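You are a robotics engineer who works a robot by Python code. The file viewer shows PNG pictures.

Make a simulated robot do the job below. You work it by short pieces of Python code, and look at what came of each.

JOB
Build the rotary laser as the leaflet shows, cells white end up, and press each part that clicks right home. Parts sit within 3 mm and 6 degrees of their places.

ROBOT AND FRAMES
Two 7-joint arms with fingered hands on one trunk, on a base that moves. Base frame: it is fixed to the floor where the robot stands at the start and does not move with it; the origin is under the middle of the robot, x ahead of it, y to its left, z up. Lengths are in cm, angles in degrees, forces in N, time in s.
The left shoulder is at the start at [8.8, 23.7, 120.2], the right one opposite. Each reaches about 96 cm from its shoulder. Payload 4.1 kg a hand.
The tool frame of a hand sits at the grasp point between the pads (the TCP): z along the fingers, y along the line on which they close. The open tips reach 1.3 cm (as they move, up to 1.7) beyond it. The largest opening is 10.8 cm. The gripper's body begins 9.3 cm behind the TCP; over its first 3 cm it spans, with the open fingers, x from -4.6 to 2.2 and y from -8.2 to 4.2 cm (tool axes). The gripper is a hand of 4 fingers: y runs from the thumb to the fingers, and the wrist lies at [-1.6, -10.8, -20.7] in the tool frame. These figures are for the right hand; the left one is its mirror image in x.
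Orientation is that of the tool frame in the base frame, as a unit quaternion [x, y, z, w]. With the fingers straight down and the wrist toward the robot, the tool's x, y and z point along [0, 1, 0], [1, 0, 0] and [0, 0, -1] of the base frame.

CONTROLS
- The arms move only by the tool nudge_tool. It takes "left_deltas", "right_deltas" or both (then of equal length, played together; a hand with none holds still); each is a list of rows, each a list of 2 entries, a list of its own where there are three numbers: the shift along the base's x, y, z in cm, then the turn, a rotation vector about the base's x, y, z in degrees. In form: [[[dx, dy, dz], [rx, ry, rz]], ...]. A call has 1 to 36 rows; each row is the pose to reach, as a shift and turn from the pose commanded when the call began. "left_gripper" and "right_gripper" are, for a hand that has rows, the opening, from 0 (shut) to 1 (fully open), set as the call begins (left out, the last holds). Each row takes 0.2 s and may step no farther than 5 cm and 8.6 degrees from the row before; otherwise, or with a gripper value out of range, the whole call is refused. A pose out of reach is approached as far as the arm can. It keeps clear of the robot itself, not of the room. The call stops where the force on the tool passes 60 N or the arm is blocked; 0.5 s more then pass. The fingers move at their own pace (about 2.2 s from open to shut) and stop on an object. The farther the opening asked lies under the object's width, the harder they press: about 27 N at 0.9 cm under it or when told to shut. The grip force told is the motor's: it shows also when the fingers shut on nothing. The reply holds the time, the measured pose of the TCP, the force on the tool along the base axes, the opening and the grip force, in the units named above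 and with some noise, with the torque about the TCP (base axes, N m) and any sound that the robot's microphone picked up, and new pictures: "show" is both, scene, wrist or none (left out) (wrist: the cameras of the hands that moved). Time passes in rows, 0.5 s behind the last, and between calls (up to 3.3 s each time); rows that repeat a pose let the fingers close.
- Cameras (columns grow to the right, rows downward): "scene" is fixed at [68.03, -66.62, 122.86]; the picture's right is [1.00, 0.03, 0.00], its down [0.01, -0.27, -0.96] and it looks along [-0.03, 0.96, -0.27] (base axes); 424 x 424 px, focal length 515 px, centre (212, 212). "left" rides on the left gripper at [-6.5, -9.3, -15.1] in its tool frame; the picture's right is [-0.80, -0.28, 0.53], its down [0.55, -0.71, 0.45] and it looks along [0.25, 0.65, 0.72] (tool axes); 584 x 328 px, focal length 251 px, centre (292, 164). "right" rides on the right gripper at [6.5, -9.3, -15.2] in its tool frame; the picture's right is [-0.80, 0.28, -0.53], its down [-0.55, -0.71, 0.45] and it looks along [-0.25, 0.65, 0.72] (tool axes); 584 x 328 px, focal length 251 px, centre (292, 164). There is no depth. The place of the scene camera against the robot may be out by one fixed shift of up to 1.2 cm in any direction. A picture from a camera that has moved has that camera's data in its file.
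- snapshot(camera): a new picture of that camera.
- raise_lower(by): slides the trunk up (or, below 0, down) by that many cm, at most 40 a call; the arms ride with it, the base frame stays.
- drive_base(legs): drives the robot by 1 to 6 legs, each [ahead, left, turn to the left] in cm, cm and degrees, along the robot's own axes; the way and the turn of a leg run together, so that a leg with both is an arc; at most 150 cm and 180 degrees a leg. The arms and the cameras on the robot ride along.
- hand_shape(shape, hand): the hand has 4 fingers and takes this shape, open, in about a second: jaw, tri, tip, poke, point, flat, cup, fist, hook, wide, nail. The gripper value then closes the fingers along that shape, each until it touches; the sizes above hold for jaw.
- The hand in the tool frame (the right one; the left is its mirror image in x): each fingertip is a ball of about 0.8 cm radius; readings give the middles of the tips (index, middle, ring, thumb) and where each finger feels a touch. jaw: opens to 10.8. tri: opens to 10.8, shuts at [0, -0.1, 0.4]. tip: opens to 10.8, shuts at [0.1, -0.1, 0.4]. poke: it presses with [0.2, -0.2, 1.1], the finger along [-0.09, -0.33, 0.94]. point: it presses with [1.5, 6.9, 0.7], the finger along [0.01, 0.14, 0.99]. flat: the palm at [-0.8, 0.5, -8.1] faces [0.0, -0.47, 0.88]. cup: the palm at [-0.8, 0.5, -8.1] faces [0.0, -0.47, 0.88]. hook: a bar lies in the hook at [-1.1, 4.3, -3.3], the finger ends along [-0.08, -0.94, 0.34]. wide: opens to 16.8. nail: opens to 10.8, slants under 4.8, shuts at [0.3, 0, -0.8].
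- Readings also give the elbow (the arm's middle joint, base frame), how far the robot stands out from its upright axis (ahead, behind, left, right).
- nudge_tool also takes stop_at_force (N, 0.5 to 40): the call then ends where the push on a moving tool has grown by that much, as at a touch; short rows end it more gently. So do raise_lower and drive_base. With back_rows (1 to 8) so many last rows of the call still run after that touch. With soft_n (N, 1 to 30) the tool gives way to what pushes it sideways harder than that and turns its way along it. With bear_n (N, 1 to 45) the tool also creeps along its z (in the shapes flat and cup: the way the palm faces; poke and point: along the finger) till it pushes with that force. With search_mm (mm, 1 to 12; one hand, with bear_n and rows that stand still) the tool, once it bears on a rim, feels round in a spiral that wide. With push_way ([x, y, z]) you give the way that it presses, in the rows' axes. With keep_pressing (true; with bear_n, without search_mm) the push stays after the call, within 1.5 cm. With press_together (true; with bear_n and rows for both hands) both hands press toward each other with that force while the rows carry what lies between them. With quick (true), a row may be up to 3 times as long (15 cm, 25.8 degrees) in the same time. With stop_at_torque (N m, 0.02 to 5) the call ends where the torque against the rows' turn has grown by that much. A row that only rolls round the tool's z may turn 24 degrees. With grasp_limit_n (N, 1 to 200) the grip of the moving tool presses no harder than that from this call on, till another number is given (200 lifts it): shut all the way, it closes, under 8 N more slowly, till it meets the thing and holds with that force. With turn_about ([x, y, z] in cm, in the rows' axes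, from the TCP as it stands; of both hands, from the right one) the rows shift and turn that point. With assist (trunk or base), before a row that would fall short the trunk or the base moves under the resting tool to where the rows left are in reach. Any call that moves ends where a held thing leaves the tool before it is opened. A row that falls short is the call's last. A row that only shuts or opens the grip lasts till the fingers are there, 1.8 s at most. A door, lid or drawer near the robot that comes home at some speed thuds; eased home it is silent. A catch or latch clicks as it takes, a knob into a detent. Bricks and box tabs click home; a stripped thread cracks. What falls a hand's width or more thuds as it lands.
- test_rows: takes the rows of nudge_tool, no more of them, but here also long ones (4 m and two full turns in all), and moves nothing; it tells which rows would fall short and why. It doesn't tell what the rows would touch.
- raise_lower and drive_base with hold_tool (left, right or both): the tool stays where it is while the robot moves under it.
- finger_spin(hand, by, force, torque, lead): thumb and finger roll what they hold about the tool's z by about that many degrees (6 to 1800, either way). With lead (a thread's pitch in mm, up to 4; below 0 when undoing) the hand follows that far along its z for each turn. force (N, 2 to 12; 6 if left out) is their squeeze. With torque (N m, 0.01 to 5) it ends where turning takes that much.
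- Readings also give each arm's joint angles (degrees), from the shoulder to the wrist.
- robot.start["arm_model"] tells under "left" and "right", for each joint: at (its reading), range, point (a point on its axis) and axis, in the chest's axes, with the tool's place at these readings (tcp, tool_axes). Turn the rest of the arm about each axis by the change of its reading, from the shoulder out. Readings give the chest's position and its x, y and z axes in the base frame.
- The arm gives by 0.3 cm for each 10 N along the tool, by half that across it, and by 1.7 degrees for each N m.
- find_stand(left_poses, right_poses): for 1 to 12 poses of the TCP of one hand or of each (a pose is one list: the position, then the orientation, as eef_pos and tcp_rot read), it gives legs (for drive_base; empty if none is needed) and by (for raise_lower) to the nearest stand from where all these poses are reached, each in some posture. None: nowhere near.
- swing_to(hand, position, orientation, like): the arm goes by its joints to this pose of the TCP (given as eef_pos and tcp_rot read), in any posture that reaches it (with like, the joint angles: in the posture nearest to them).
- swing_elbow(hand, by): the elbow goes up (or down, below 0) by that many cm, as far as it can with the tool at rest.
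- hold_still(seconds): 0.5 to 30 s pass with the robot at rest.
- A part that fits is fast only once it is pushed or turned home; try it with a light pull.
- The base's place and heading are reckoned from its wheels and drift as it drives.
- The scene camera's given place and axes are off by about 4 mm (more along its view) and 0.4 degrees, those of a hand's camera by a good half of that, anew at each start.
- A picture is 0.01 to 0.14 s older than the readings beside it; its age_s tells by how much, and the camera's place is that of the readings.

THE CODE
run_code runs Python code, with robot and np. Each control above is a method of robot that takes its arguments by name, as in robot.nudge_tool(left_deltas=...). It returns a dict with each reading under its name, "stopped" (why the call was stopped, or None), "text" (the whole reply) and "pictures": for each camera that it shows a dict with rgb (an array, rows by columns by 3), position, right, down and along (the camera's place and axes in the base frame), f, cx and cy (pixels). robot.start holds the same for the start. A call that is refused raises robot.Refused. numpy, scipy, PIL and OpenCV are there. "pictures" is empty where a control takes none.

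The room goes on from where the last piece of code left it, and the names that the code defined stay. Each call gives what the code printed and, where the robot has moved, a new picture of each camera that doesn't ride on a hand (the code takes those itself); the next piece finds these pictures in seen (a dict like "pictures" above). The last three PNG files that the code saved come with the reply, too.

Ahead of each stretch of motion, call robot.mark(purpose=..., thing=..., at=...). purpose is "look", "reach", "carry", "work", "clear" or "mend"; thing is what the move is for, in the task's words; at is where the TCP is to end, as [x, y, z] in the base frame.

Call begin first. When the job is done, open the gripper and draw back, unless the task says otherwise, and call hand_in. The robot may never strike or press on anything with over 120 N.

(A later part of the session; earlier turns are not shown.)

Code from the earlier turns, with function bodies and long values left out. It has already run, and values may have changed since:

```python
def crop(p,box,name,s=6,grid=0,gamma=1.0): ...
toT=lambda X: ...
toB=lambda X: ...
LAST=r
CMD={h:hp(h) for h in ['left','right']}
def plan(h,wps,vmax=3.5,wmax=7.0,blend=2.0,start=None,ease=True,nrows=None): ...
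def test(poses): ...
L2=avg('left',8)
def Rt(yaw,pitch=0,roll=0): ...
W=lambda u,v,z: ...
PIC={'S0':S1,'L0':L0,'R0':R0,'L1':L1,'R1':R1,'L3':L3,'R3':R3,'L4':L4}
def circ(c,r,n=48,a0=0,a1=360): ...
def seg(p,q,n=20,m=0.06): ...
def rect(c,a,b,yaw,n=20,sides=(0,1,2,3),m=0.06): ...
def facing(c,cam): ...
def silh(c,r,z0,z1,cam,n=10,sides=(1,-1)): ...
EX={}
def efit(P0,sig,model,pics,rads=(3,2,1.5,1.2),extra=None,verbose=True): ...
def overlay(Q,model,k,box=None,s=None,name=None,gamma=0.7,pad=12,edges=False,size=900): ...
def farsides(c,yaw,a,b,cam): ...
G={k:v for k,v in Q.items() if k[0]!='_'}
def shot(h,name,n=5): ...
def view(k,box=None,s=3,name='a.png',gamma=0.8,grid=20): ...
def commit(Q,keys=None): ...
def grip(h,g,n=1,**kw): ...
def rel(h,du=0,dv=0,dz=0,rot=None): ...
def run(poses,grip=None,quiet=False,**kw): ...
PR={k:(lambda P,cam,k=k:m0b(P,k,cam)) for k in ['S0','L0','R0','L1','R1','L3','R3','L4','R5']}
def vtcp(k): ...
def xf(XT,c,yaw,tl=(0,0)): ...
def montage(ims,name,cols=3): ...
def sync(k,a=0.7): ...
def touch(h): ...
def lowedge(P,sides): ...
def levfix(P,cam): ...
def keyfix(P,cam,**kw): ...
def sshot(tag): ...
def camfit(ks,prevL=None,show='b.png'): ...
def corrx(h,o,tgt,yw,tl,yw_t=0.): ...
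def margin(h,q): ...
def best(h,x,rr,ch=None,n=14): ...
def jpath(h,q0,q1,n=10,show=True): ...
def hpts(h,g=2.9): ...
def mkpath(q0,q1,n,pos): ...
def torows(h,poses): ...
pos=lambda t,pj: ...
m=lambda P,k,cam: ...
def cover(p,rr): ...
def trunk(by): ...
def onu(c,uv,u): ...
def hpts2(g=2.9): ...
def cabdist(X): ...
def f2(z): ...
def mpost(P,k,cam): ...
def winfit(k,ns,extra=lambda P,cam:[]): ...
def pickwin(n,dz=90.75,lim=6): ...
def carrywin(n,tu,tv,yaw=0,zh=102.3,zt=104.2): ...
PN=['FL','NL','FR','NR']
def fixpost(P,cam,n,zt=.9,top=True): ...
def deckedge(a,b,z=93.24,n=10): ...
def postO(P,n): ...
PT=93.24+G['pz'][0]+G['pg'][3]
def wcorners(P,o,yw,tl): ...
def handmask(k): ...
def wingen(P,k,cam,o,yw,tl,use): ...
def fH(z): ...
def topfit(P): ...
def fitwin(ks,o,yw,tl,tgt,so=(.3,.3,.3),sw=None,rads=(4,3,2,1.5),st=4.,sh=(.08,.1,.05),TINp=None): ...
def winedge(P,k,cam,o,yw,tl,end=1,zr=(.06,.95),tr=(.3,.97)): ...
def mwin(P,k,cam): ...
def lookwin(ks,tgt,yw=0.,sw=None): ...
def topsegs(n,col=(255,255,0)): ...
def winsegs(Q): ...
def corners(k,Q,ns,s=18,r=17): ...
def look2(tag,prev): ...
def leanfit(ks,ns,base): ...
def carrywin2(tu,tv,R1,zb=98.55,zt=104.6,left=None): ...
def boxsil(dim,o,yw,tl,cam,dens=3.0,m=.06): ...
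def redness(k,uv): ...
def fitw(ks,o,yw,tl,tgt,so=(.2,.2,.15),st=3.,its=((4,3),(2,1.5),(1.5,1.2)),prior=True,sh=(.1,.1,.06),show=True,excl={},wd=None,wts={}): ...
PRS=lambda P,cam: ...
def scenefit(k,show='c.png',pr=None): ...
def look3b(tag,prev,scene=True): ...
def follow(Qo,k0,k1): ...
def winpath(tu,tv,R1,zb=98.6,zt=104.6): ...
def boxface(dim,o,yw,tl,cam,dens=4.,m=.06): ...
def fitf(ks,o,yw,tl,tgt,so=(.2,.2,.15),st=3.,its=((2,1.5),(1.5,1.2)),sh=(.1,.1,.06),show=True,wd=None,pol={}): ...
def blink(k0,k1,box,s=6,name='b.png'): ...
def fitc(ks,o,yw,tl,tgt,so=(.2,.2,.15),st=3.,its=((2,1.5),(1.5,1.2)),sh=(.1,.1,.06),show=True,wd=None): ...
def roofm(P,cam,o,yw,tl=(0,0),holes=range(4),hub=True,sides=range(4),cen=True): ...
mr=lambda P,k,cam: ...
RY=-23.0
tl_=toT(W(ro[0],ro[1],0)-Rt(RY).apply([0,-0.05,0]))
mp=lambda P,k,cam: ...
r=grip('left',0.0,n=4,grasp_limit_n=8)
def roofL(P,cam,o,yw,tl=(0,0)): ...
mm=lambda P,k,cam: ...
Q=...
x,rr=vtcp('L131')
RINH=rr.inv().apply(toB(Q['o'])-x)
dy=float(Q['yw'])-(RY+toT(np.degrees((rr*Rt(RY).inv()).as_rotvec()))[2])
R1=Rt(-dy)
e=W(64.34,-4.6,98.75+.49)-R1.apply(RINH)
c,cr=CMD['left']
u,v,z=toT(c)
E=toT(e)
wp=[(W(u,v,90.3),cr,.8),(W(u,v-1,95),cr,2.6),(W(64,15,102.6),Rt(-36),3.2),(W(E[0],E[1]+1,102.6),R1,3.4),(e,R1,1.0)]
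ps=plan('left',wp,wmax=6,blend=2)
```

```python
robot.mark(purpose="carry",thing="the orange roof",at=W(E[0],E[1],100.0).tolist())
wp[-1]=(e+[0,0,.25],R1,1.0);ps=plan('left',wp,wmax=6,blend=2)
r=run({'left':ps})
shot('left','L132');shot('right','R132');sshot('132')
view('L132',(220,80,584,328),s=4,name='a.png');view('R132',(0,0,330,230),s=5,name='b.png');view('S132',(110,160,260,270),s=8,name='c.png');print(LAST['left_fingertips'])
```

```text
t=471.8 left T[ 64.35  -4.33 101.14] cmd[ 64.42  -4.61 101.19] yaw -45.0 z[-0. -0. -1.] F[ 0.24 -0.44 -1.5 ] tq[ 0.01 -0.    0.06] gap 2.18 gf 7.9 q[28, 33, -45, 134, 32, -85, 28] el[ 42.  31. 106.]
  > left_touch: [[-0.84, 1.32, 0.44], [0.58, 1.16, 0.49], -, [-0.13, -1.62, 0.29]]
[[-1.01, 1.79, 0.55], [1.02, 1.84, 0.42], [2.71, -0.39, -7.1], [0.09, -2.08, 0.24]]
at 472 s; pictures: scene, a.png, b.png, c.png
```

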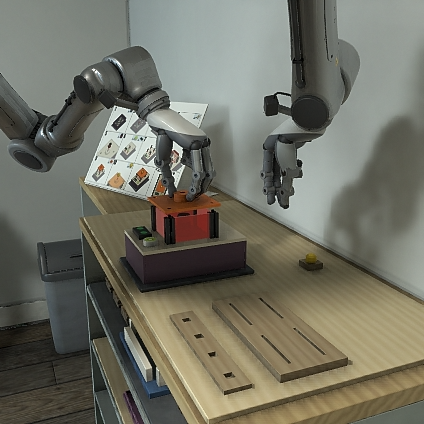

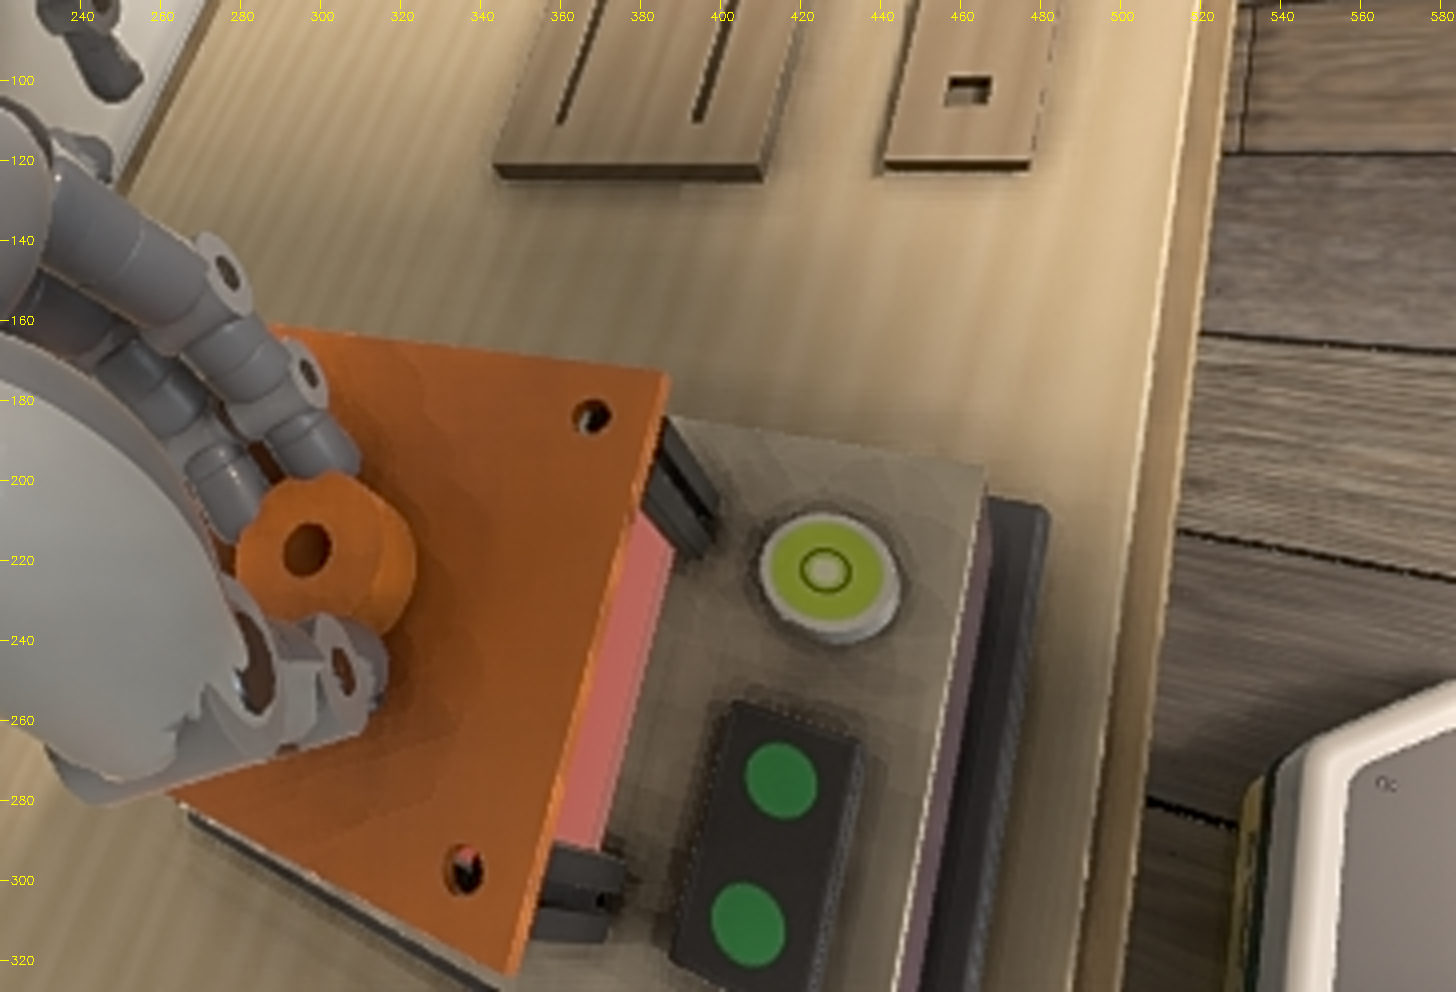

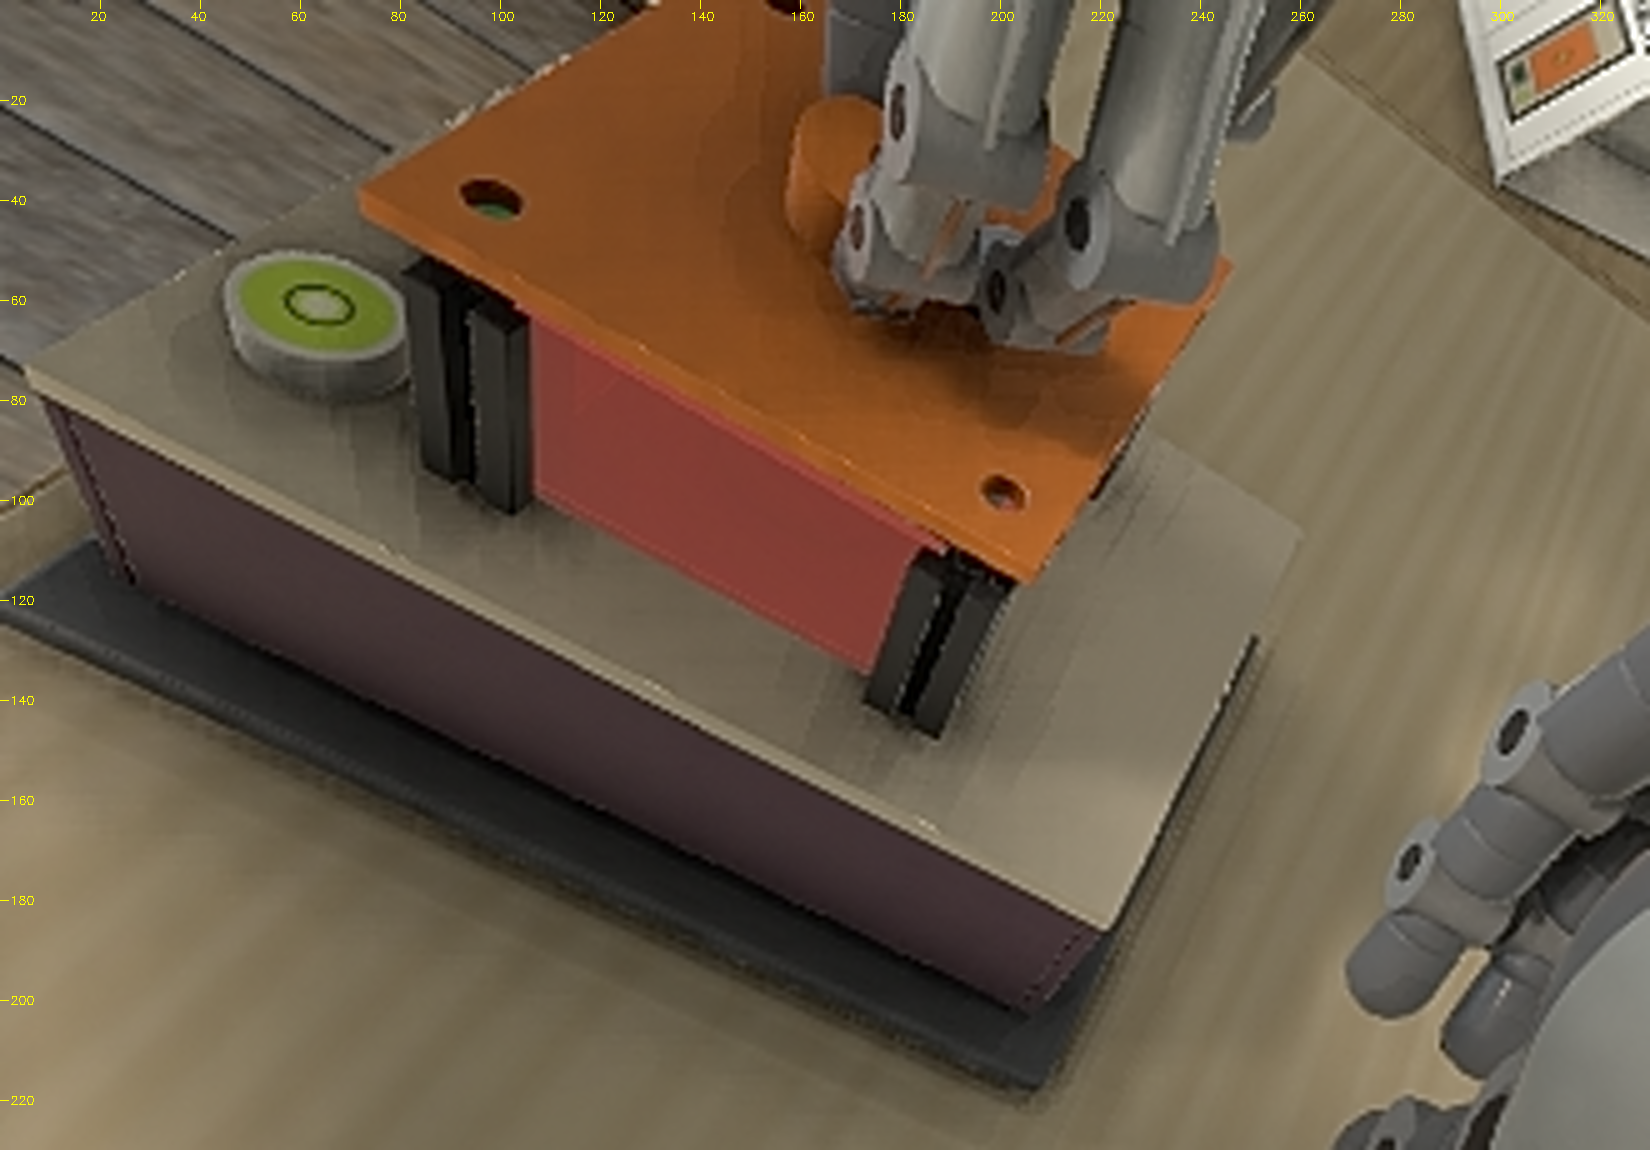

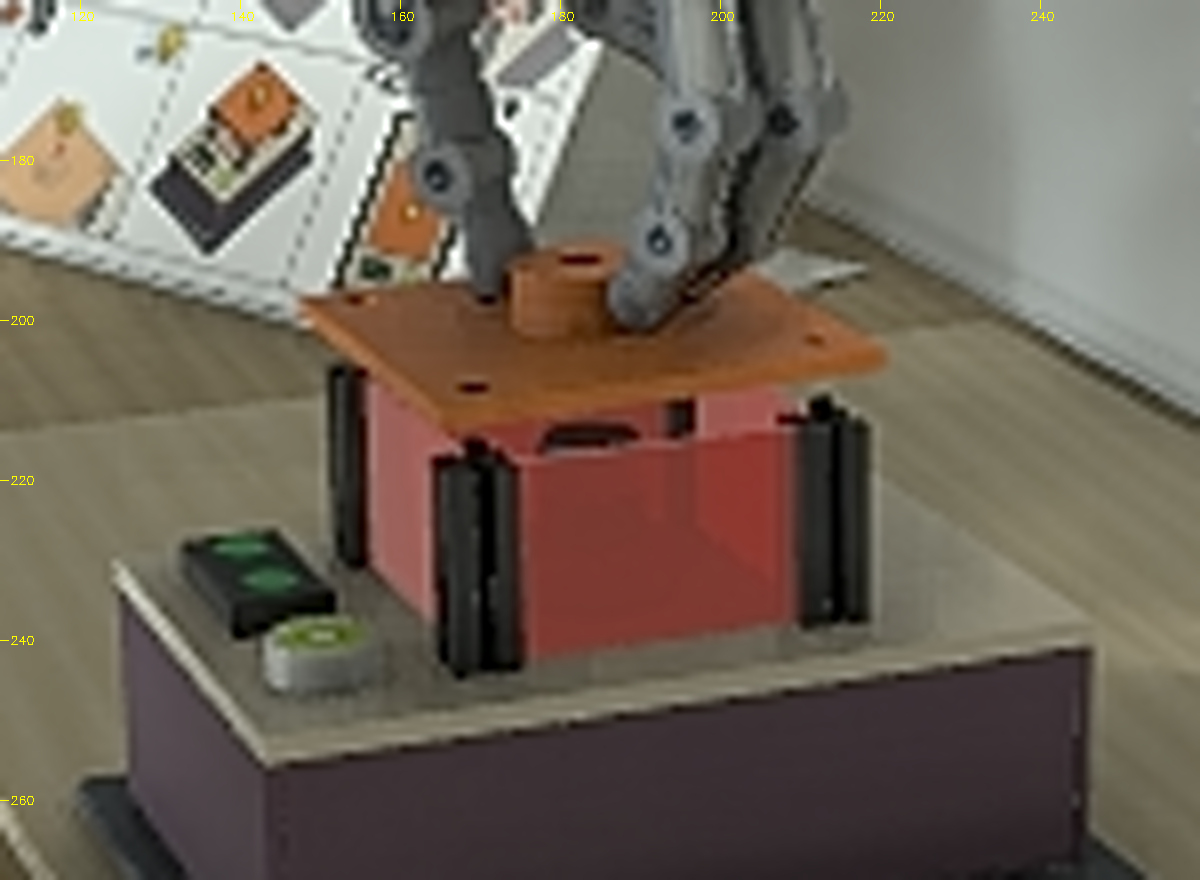

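```python
def postv(P,cam,n,sx,sy,z0=.15,z1=3.3):
    o=postO(P,n);h=P['pg'][0]/2;cl=toT(cam['position'])-o;p=o+[sx*h,sy*h,z0];q=o+[sx*h,sy*h,z1]
    return [('pv',seg(p,q,9,0) if cl[0]*sy-cl[1]*sx>0 else seg(q,p,9,0),-1)]
def postb(P,n,sides):
    o=postO(P,n);a=P['pg'][0];L=[]
    for i in sides:
        X,Tn=rect(o,a,a,0,10,(i,),m=.07);keep=[0,1,2,7,8,9];L.append(('pe',(X[keep],Tn[keep]),-1))
    return L
PR['L132']=lambda P,cam:keyfix(P,cam)+levfix(P,cam)+[deckedge((55,-11.1),(60.5,-11.1),n=12)]+postv(P,cam,'NR',-1,-1,z1=3)+postv(P,cam,'NL',-1,1,z1=2.8)+postb(P,'NR',(2,))+postb(P,'NL',(2,))+[deckedge((59.5,1.9),(64,1.9),n=6)][:0]
PR['R132']=lambda P,cam:levfix(P,cam)+lowedge(P,(3,))+[deckedge((73.84,-10.9),(73.84,-2.5),n=12)]+postv(P,cam,'NR',-1,-1,z1=4)+postv(P,cam,'FR',1,1,z1=3)+postb(P,'NR',(3,))+postb(P,'FR',(3,0))
EX['R132']=EX['R130'].copy()
def camfit2(ks,prev,show='b.png'):
    P0=dict(G);s_={}
    for k,p in zip(ks,prev):
        P0['ex'+k]=EX[p].copy() if p else np.zeros(6);s_['ex'+k]=[.04]*3+[.04]*3 if p else [.1]*3+[.12]*3
    mm=lambda P,k,cam:PR[k](P,cam)
    Q=efit(P0,s_,mm,ks,rads=(4,3,2,1.5));commit(Q,['ex'+k for k in ks])
    for k in ks:
        x,rr=vtcp(k);print(k,'vTCP',toT(x),toT(np.degrees((rr*Rt(0).inv()).as_rotvec())))
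    if show:montage([overlay(Q,mm,k,size=850) for k in ks],show)
camfit2(['L132','R132'],[None,'R130'])
def roofall(P,k,cam):
    o,yw,tl=P['o'],P['yw'],P['tl'];a,th,rh,rb,hb,rc=P['rf'];h=a/2
    if k[0]=='L': return roofL(P,cam,o,yw,tl)
    if k[0]=='R': return roofm(P,cam,o,yw,tl,holes=(2,3),hub=False,sides=(),cen=False)+[('rb',xf(rect([0,0,-th],a,a,0,22,(3,)),o,yw,tl),0),('rt',xf(rect([0,0,0],a,a,0,16,(0,)),o,yw,tl),0),('rt',xf(seg([-h,1,0],[-h,-h,0],12),o,yw,tl),0)]
    return [('rb',xf(rect([0,0,-th],a,a,0,16,(3,)),o,yw,tl),0),('rt',xf(seg([h,-h,0],[h,1,0],6),o,yw,tl),0),('rb',xf(rect([0,0,-th],a,a,0,10,(2,)),o,yw,tl),0)]
def fitroof(ks,o,yw,tl,rads=(3,2,1.5,1.2),rf=None,show=True):
    sg={'o':[.2,.2,.15],'yw':2.,'tl':[2.,2.]}
    if rf: sg['rf']=rf
    Q=efit({**G,'o':np.array(o,float),'yw':float(yw),'tl':np.array(tl,float)},sg,roofall,ks,rads=rads)
    for n,(sx,sy) in dict(FL=(1,1),NL=(-1,1),NR=(-1,-1),FR=(1,-1)).items():
        p=xf((np.array([[4*sx,4*sy,-Q['rf'][1]]]),np.zeros((1,3))),Q['o'],Q['yw'],Q['tl'])[0][0];print(n,'hole->pin',(postO(G,n)[:2]-p[:2]).round(2),'under-side above post',round(p[2]-PT,2))
    if show: montage([overlay(Q,roofall,k,size=640,pad=8) for k in ks],'a.png')
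    return Q
x,rr=vtcp('L132');o=toT(x+rr.apply(RINH));print(o)
Q=fitroof(['L132','R132','S132'],o,0,(0,0),rf=[.05,.03,.03,.01,.03,.02])
```

```text
edges 208 median |res| px 0.13
   exL132 [ 0.08 -0.1   0.07  0.07  0.04  0.02] +- [0.04 0.04 0.04 0.1  0.1  0.09]
   exR132 [-0.04 -0.02  0.06 -0.1   0.03  0.12] +- [0.02 0.02 0.02 0.04 0.04 0.04]
L132 vTCP [ 64.32  -4.44 101.21] [ -0.26   0.09 -45.24]
R132 vTCP [ 78.12 -15.11 101.03] [ 0.01  0.43 85.14]
[64.24 -4.44 99.51]
edges 187 median |res| px 0.19
   o [64.29 -4.46 99.47] +- [0.01 0.01 0.02]
   yw 1.14 +- 0.14
   tl [-0.72 -0.23] +- [0.2  0.32]
   rf [10.15  0.5   0.34  1.58  1.41  0.49] +- [0.01 0.02 0.01 0.01 0.03 0.02]
FL hole->pin [ 0.12 -0.22] under-side above post 1.21
NL hole->pin [ 0.13 -0.05] under-side above post 1.11
NR hole->pin [-0.03 -0.07] under-side above post 1.08
FR hole->pin [-0.03 -0.22] under-side above post 1.18
at 472 s; pictures: b.png, a.png
```

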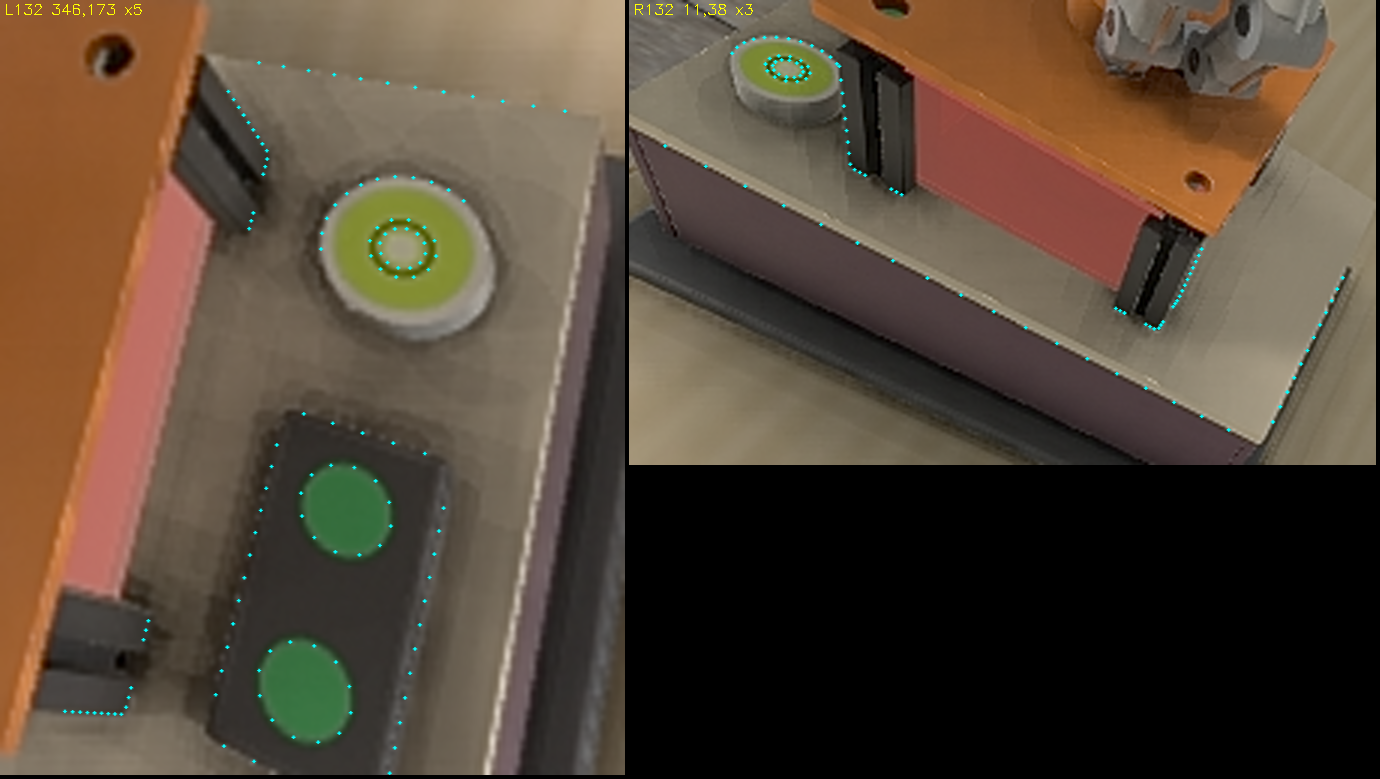

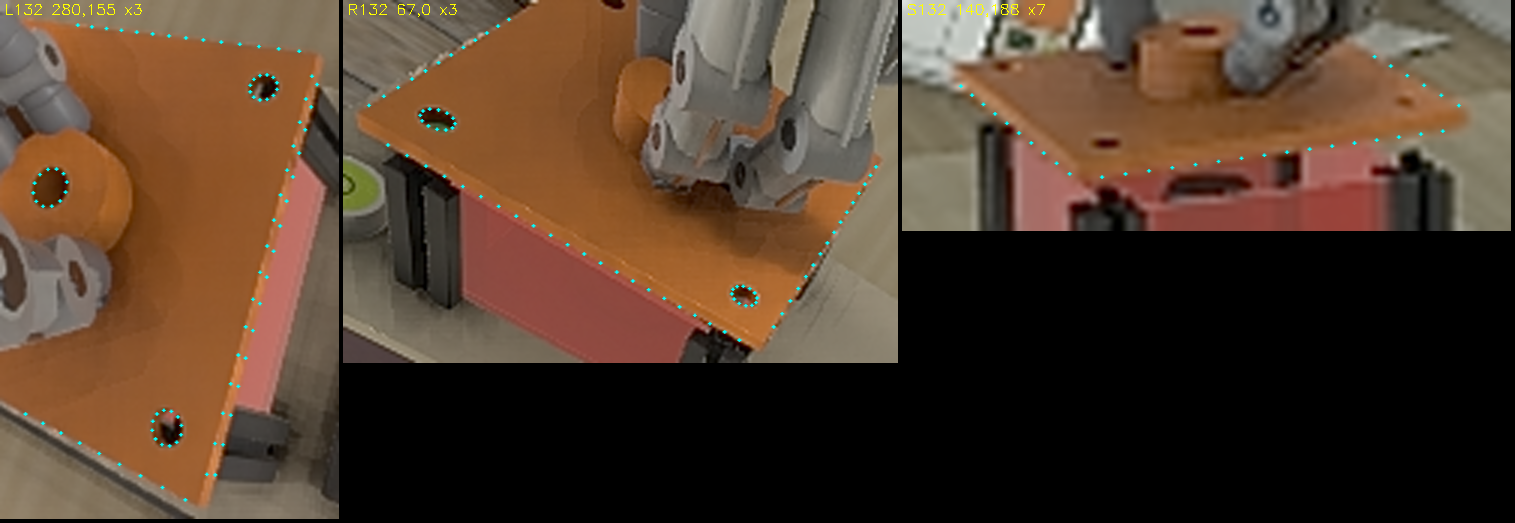

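```python
G['rf']=Q['rf'].copy()
def lookroof(tag,prev,Qo,show=True):
    ks=['L'+tag,'R'+tag];shot('left',ks[0]);shot('right',ks[1]);sshot(tag)
    PR[ks[0]]=PR['L'+prev];PR[ks[1]]=PR['R'+prev];camfit2(ks,[None,'R'+prev],show=None)
    f=follow(Qo,'L'+prev,ks[0]);print(f)
    return fitroof(ks+['S'+tag],*f,rads=(2.5,1.5,1.2),show=show)
p=corrx('left',Q['o'],(64.335,-4.58,99.0),Q['yw']*.9,Q['tl']*.8,0)
r=run({'left':[(p[0]+[0,0,.22],p[1]),p]},stop_at_force=2.5)
Q=lookroof('133','132',Q)
```

```text
t=472.6 left T[ 64.4   -4.48 100.76] cmd[ 64.48  -4.73 100.72] yaw -46.2 z[-0.01 -0.   -1.  ] F[-0.55  0.24 -0.8 ] tq[0.02 0.05 0.05] gap 2.18 gf 8.2 q[28, 33, -46, 133, 33, -85, 27] el[ 43.  31. 107.]
  > left_touch: [[-0.76, 1.21, 0.53], [0.68, 1.22, 0.47], -, [-0.11, -1.55, 0.27]]
edges 206 median |res| px 0.13
   exL133 [-0.04  0.02 -0.02  0.01  0.01  0.06] +- [0.04 0.04 0.04 0.1  0.1  0.09]
   exR133 [-0.04 -0.02  0.06 -0.11  0.02  0.13] +- [0.02 0.02 0.02 0.04 0.04 0.04]
L133 vTCP [ 64.35  -4.61 100.76] [ -0.24   0.64 -46.24]
R133 vTCP [ 78.13 -15.11 101.03] [ 0.01  0.44 85.15]
(array([64.3 , -4.62, 99.02]), np.float64(0.1339643260505392), array([-0.23, -0.45]))
edges 195 median |res| px 0.18
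   o [64.29 -4.62 99.03] +- [0.01 0.01 0.02]
   yw 0.15 +- 0.13
   tl [-0.01 -0.39] +- [0.19 0.27]
FL hole->pin [0.06 0.  ] under-side above post 0.73
NL hole->pin [0.07 0.03] under-side above post 0.73
NR hole->pin [0.05 0.02] under-side above post 0.68
FR hole->pin [ 0.05 -0.  ] under-side above post 0.68
at 473 s; pictures: scene, a.png
```

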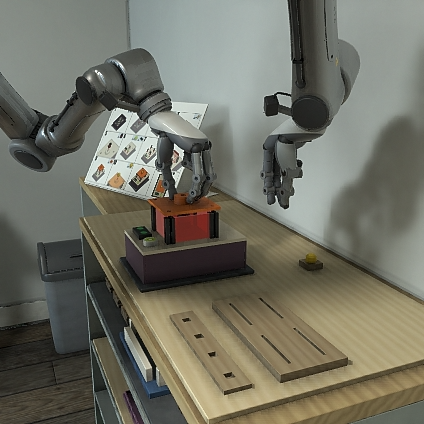

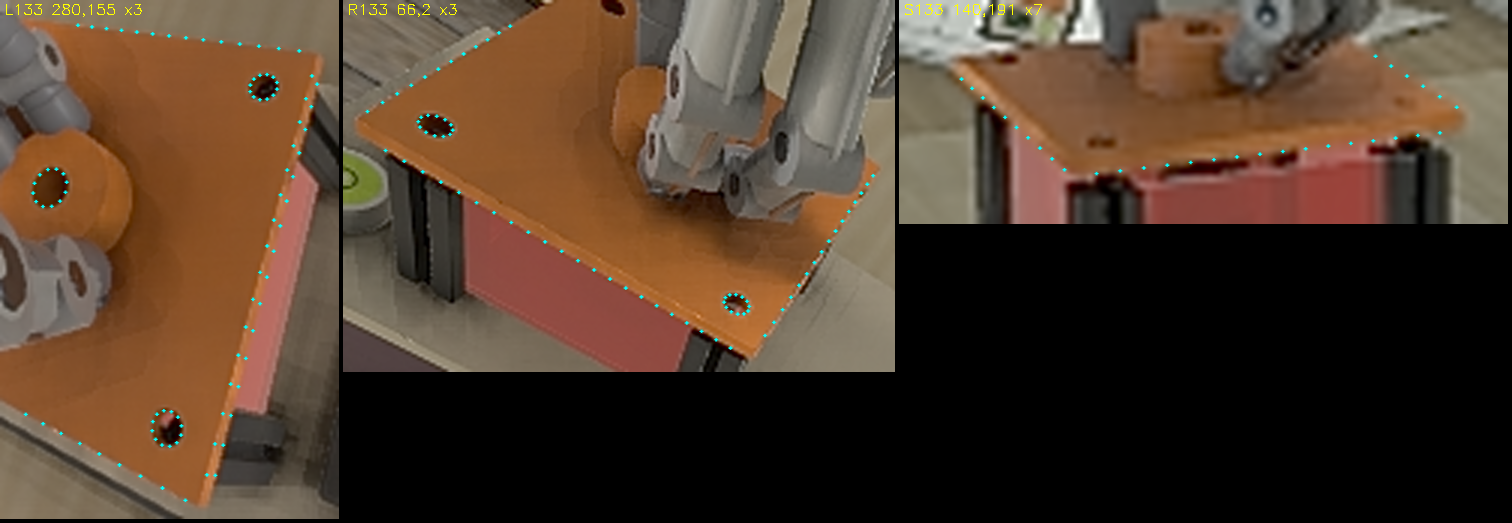

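```python
ps=[rel('left',.04,.01,-z) for z in [.08,.16,.24,.32,.4,.48]]
r=run({'left':ps},stop_at_force=2.5)
Q=lookroof('134','133',Q)
montage([view('L134',(350,165,390,205),s=12,gamma=.5),view('L134',(315,278,355,318),s=12,gamma=.5),view('R134',(78,28,118,68),s=12,gamma=.5),view('R134',(175,90,215,130),s=12,gamma=.5)],'b.png',cols=4)
```

```text
t=474.1 left T[ 64.49  -4.66 100.26] cmd[ 64.52  -4.72 100.24] yaw -46.2 z[-0.01 -0.   -1.  ] F[ 0.1  -0.26 -0.9 ] tq[ 0.03 -0.03 -0.01] gap 2.18 gf 7.7 q[28, 33, -46, 132, 32, -84, 27] el[ 42.  31. 106.]
  > left_touch: [[-0.76, 1.27, 0.43], [0.67, 1.26, 0.39], -, [-0.07, -1.61, 0.29]]
edges 200 median |res| px 0.13
   exL134 [-0.02  0.11  0.03 -0.03  0.01  0.08] +- [0.04 0.04 0.04 0.1  0.1  0.09]
   exR134 [-0.04 -0.03  0.06 -0.11  0.02  0.13] +- [0.02 0.02 0.02 0.04 0.04 0.04]
L134 vTCP [ 64.38  -4.67 100.23] [ -0.3    0.63 -46.29]
R134 vTCP [ 78.13 -15.09 101.02] [ 0.    0.45 85.14]
(array([64.32, -4.67, 98.5 ]), np.float64(0.10359695605048717), array([ 0.01, -0.34]))
edges 197 median |res| px 0.16
   o [64.32 -4.66 98.51] +- [0.01 0.01 0.02]
   yw 0.05 +- 0.12
   tl [-0.4  -0.56] +- [0.2  0.27]
FL hole->pin [0.02 0.05] under-side above post 0.26
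NL hole->pin [0.02 0.07] under-side above post 0.2
NR hole->pin [0.02 0.05] under-side above post 0.12
FR hole->pin [0.02 0.05] under-side above post 0.18
at 474 s; pictures: scene, a.png, b.png
```

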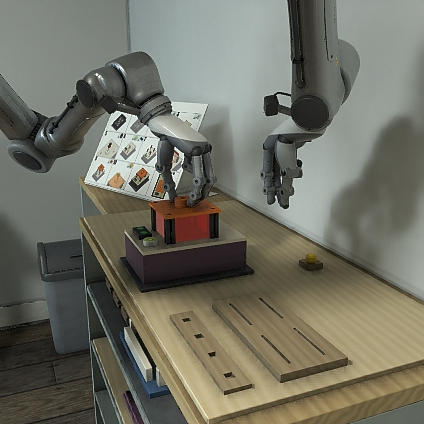

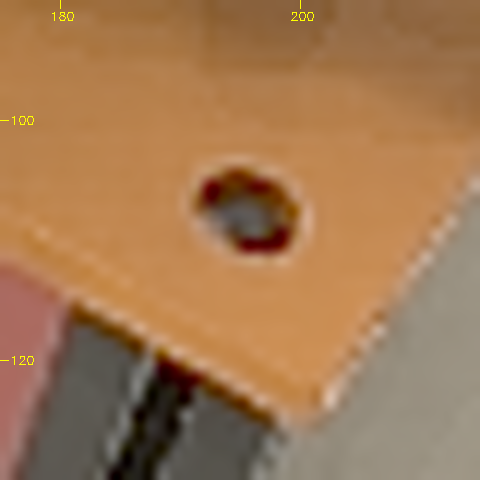

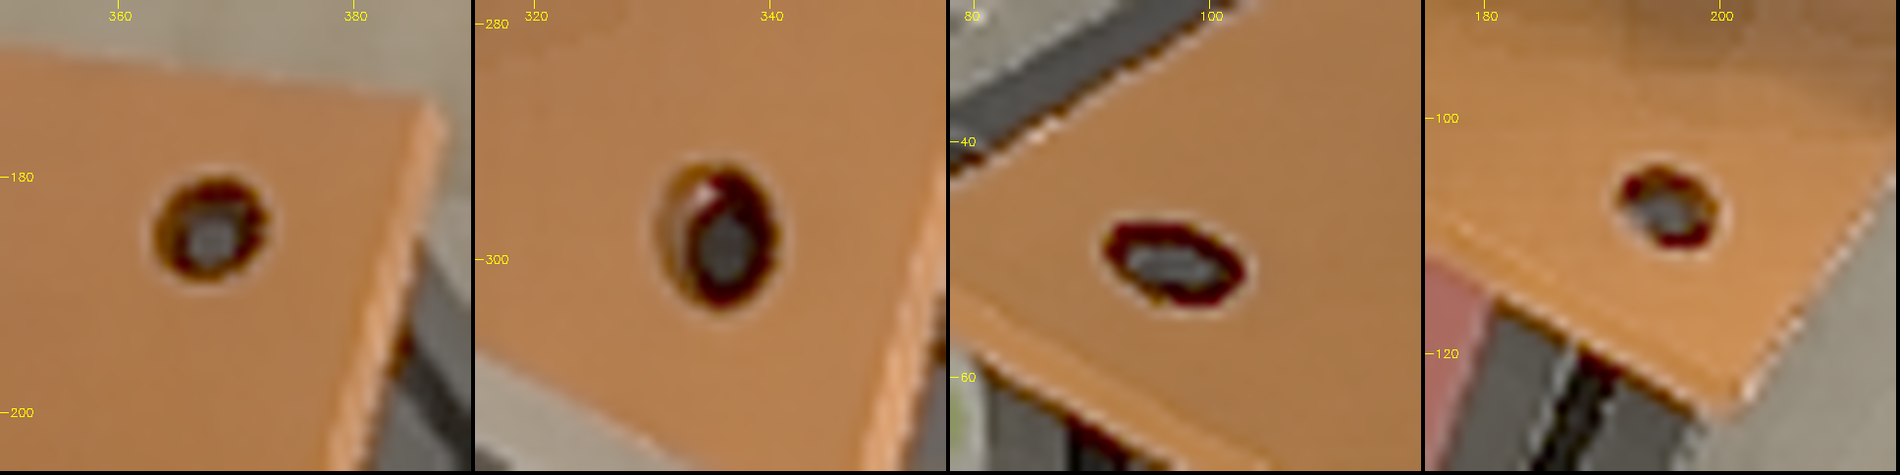

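```python
robot.mark(purpose="work",thing="the orange roof, pressed home",at=W(64.38,-4.65,99.95).tolist())
ps=[rel('left',0,.02,-z) for z in [.08,.15,.21,.26,.31,.36,.41]]
r=run({'left':ps},stop_at_force=5)
Q=lookroof('135','134',Q)
```

```text
t=475.7 left T[64.28 -4.44 99.99] cmd[64.28 -4.44 99.99] yaw -46.2 z[-0.01 -0.   -1.  ] F[ 0.48  0.33 -0.2 ] tq[-0.02 -0.02  0.  ] gap 2.14 gf 8.2 q[27, 33, -46, 132, 32, -84, 27] el[ 42.  31. 106.]
  > left_touch: [[-0.77, 1.37, 0.39], [0.7, 1.23, 0.43], -, [-0.1, -1.61, 0.3]]
  > heard: snap
  > stopped in row 6 (left hand): the force on the tool changed by as much as was asked; the commanded pose now lies on the row's line, as far along as the tool got
edges 203 median |res| px 0.14
   exL135 [-0.01 -0.05 -0.01  0.03  0.02  0.03] +- [0.04 0.04 0.04 0.1  0.1  0.09]
   exR135 [-0.05 -0.03  0.06 -0.11  0.02  0.13] +- [0.02 0.02 0.02 0.04 0.04 0.04]
L135 vTCP [ 64.38  -4.6  100.05] [ -0.32   0.57 -46.26]
R135 vTCP [ 78.13 -15.08 101.02] [ 0.    0.45 85.14]
(array([64.32, -4.59, 98.34]), np.float64(0.08221454274406684), array([-0.45, -0.52]))
edges 195 median |res| px 0.18
   o [64.32 -4.6  98.34] +- [0.01 0.01 0.02]
   yw 0.08 +- 0.12
   tl [0.16 0.25] +- [0.2  0.27]
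FL hole->pin [ 0.03 -0.01] under-side above post -0.02
NL hole->pin [0.04 0.01] under-side above post 0.01
NR hole->pin [0.03 0.  ] under-side above post 0.04
FR hole->pin [ 0.02 -0.01] under-side above post 0.02
at 476 s; pictures: scene, a.png
```

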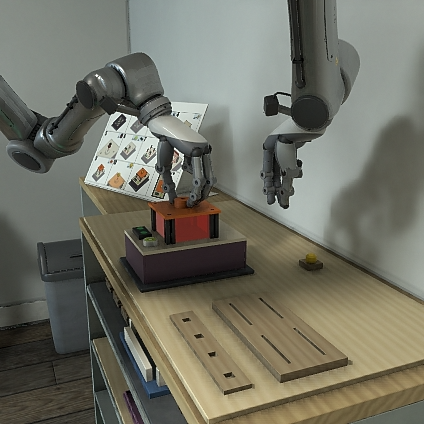

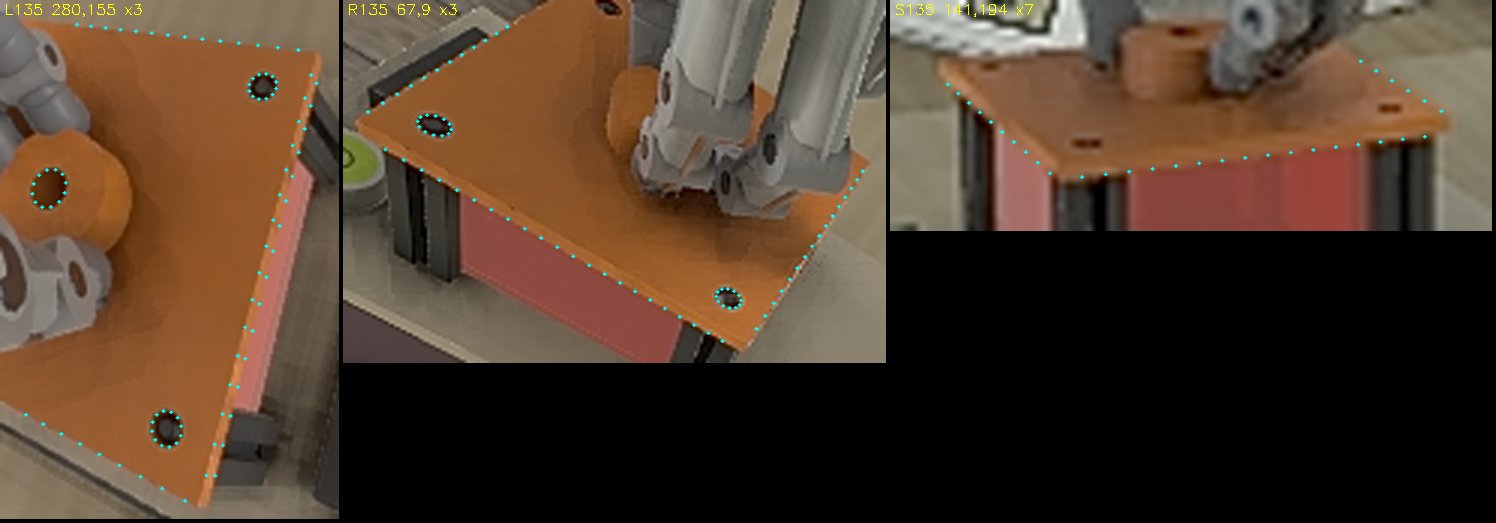

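```python
robot.mark(purpose="work",thing="the orange roof, light pull to check",at=W(64.38,-4.6,100.15).tolist())
ps=[rel('left',0,0,z) for z in [.06,.12,.12,.12,.12]]
r=run({'left':ps})
Q=lookroof('136','135',Q,show=False)
```

```text
t=476.8 left T[ 64.29  -4.45 100.02] cmd[ 64.28  -4.44 100.11] yaw -46.2 z[-0.01 -0.   -1.  ] F[ 2.83  1.69 -2.6 ] tq[ 0.01 -0.    0.  ] gap 2.13 gf 8.4 q[28, 33, -46, 132, 32, -84, 27] el[ 42.  31. 106.]
  > left_mean force: [0.57, 2.82, -1.9]
  > left_touch: [[-0.81, 1.27, 0.3], [0.62, 1.17, 0.42], -, [-0.12, -1.61, 0.34]]
edges 206 median |res| px 0.12
   exL136 [-0.   -0.04 -0.01  0.03  0.02  0.02] +- [0.04 0.04 0.04 0.1  0.1  0.09]
   exR136 [-0.04 -0.02  0.06 -0.11  0.02  0.14] +- [0.02 0.02 0.02 0.04 0.04 0.04]
L136 vTCP [ 64.37  -4.61 100.08] [ -0.29   0.63 -46.23]
R136 vTCP [ 78.15 -15.07 101.03] [-0.01  0.47 85.13]
(array([64.31, -4.61, 98.36]), np.float64(0.1037241499537428), array([0.2, 0.2]))
edges 196 median |res| px 0.17
   o [64.32 -4.6  98.34] +- [0.01 0.01 0.02]
   yw 0.08 +- 0.13
   tl [0.19 0.21] +- [0.2  0.28]
FL hole->pin [ 0.03 -0.01] under-side above post -0.01
NL hole->pin [0.04 0.01] under-side above post 0.01
NR hole->pin [ 0.03 -0.  ] under-side above post 0.04
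FR hole->pin [ 0.03 -0.01] under-side above post 0.02
at 477 s; pictures: scene
```

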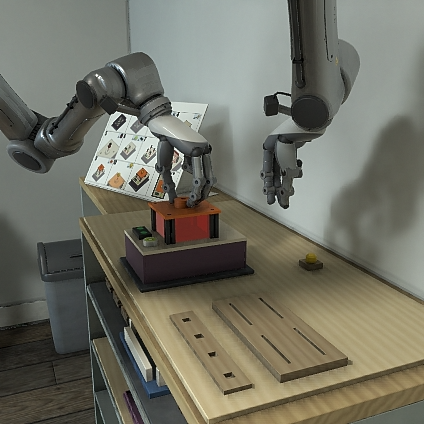

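```python
robot.mark(purpose="clear",thing="the orange roof",at=W(69,10,104).tolist())
p=rel('left',0,0,-.06)
r=run({'left':[p,p,p]},grip={'left':0.40})
print(r.get('left_touch'),r['left_fingertips'])
G.update(cp=np.array([86.0,-13.58,88.7]),cd=np.array([.9,.9]),bk=np.array([2.6,87.7,0.]))
def capm(P,cam,o,tl=(0,0),block=False):
    r_,h_=P['cd'];o=np.array(o,float);an=facing([o[0],o[1],0],cam)[0];cam2=dict(cam);cam2['position']=cam['position']-toB(o)
    L=[('ct',xf(circ([0,0,0],r_,14,an+95,an+265),o,0,tl),1,YEL),('cb',xf(circ([0,0,-h_],r_,14,an-80,an+80),o,0,tl),1,YEL),('cs',xf(silh([0,0],r_,-h_,0,cam2,4),o,0,tl),1,YEL)]
    if block: L.append(('bk',rect([o[0],o[1],P['bk'][1]],P['bk'][0],P['bk'][0],P['bk'][2],6),0))
    return L
YEL=(.6,.5,-.4)
mc=lambda P,k,cam:capm(P,cam,P['cp'],block=True)
kk=['R130','R109','L105','L107','L111','L128','S130','R18','R19','R5','R70','L4']
montage([overlay(G,mc,k,size=420,pad=8) for k in kk],'a.png',cols=4)
```

```text
t=478.6 left T[ 64.21  -4.57 100.02] cmd[ 64.28  -4.44 100.05] yaw -46.2 z[-0.01 -0.   -1.  ] F[-0.35 -0.28 -0.3 ] tq[-0.01  0.03  0.01] gap 4.14 gf 0.0 q[27, 33, -46, 132, 32, -84, 27] el[ 42.  31. 106.]
  > left_mean force: [0.43, 0.56, -0.17]
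None [[-0.93, 2.84, 0.55], [1.02, 2.87, 0.56], [2.67, -0.77, -6.03], [0.29, -3.04, 0.26]]
at 479 s; pictures: scene, a.png
```

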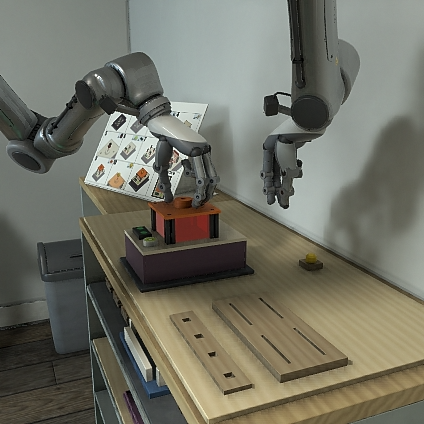

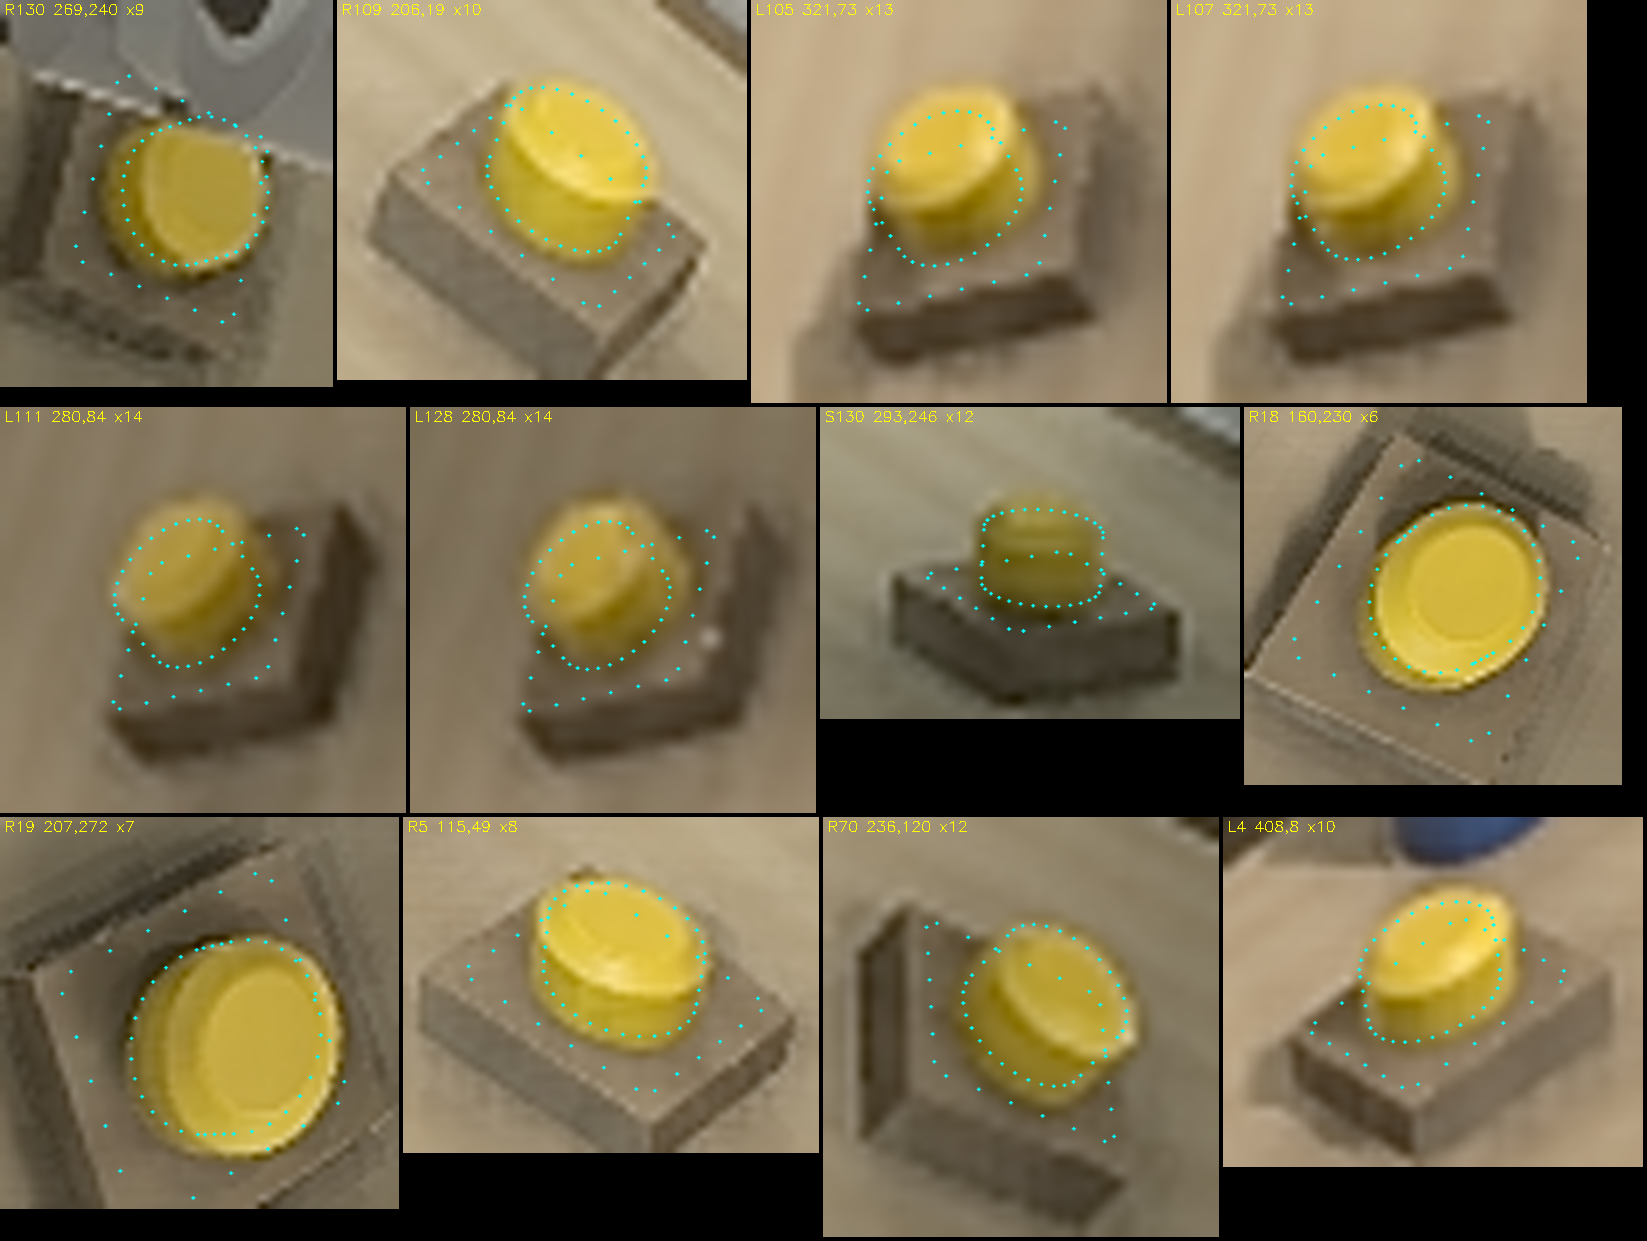

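```python
G.update(cp=np.array([86.0,-13.6,88.7]),cd=np.array([1.0,.95,.72,.22]),bk=np.array([3.3,87.72,0.]))
def capm(P,cam,o,tl=(0,0),block=False,top=True):
    r_,h_,rt,ht=P['cd'];o=np.array(o,float);an=facing([o[0],o[1],0],cam)[0];cam2=dict(cam);cam2['position']=cam['position']-toB(o)
    L=[('cb',xf(circ([0,0,-h_],r_,14,an-80,an+80),o,0,tl),1,YEL),('cs',xf(silh([0,0],r_,-h_,0,cam2,4),o,0,tl),1,YEL)]
    if top:
        L+=[('ct',xf(circ([0,0,0],r_,12,an-70,an+70),o,0,tl),0)]
        d=toT(cam['position'])-o
        if d[2]/np.hypot(d[0],d[1])>1.0: L+=[('ct',xf(circ([0,0,0],r_,12,an+100,an+260),o,0,tl),1,YEL)]
        if d[2]/np.hypot(d[0],d[1])>1.5: L+=[('cu',xf(circ([0,0,ht],rt,12),o,0,tl),0)]
        if d[2]/np.hypot(d[0],d[1])<.7: L+=[('cu',xf(circ([0,0,ht],rt,6,an+130,an+230),o,0,tl),1,YEL)]
    if block:
        c=np.array([o[0],o[1],P['bk'][1]]);fs=farsides(c,P['bk'][2],P['bk'][0],P['bk'][0],cam)
        L.append(('bk',rect(c,P['bk'][0],P['bk'][0],P['bk'][2],8,[i for i in range(4) if i not in fs] or [0]),0))
    return L
mc=lambda P,k,cam:capm(P,cam,P['cp'],block=True)
kk=['R109','L107','S130','R18','R19','R5','R70','L4']
P0={**G,**{'ex'+k:EX.get(k,np.zeros(6)).copy() for k in kk}}
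Q=efit(P0,{'cp':[.1,.1,.15],'cd':[.1,.15,.1,.1],'bk':[.2,.15,3.],**{'ex'+k:[.07]*3+[.08]*3 for k in kk if k[0]!='S'}},mc,kk,rads=(3,2,1.5,1.2))
commit(Q,['cp','cd','bk']);montage([overlay(Q,mc,k,size=420,pad=8) for k in kk],'a.png',cols=4)
view('L2' if 'L2' in PIC else 'L3',s=1,name='t.png');crop(L2,(325,175,395,235),'b.png',14)
```

```text
edges 437 median |res| px 0.15
   cp [ 85.9  -13.61  88.76] +- [0.03 0.03 0.03]
   cd [1.   0.91 0.69 0.26] +- [0.01 0.02 0.01 0.03]
   bk [ 3.2  87.71 -0.05] +- [0.03 0.03 0.46]
   exR109 [-0.04 -0.02 -0.09 -0.01  0.01  0.  ] +- [0.05 0.05 0.07 0.07 0.07 0.08]
   exL107 [-0.02  0.1  -0.08 -0.04 -0.09  0.06] +- [0.05 0.05 0.07 0.06 0.06 0.08]
   exR18 [ 0.   -0.03 -0.   -0.    0.01  0.02] +- [0.04 0.04 0.06 0.08 0.08 0.08]
   exR19 [-0.02 -0.01 -0.07 -0.02 -0.02  0.01] +- [0.04 0.05 0.06 0.07 0.08 0.08]
   exR5 [ 0.12 -0.01  0.09 -0.03  0.09 -0.08] +- [0.05 0.04 0.06 0.07 0.07 0.08]
   exR70 [ 0.    0.03 -0.03  0.01 -0.06 -0.06] +- [0.05 0.05 0.07 0.07 0.07 0.08]
   exL4 [-0.   -0.03  0.01  0.05 -0.09  0.01] +- [0.06 0.05 0.06 0.06 0.07 0.07]
at 479 s; pictures: a.png, t.png, b.png
```

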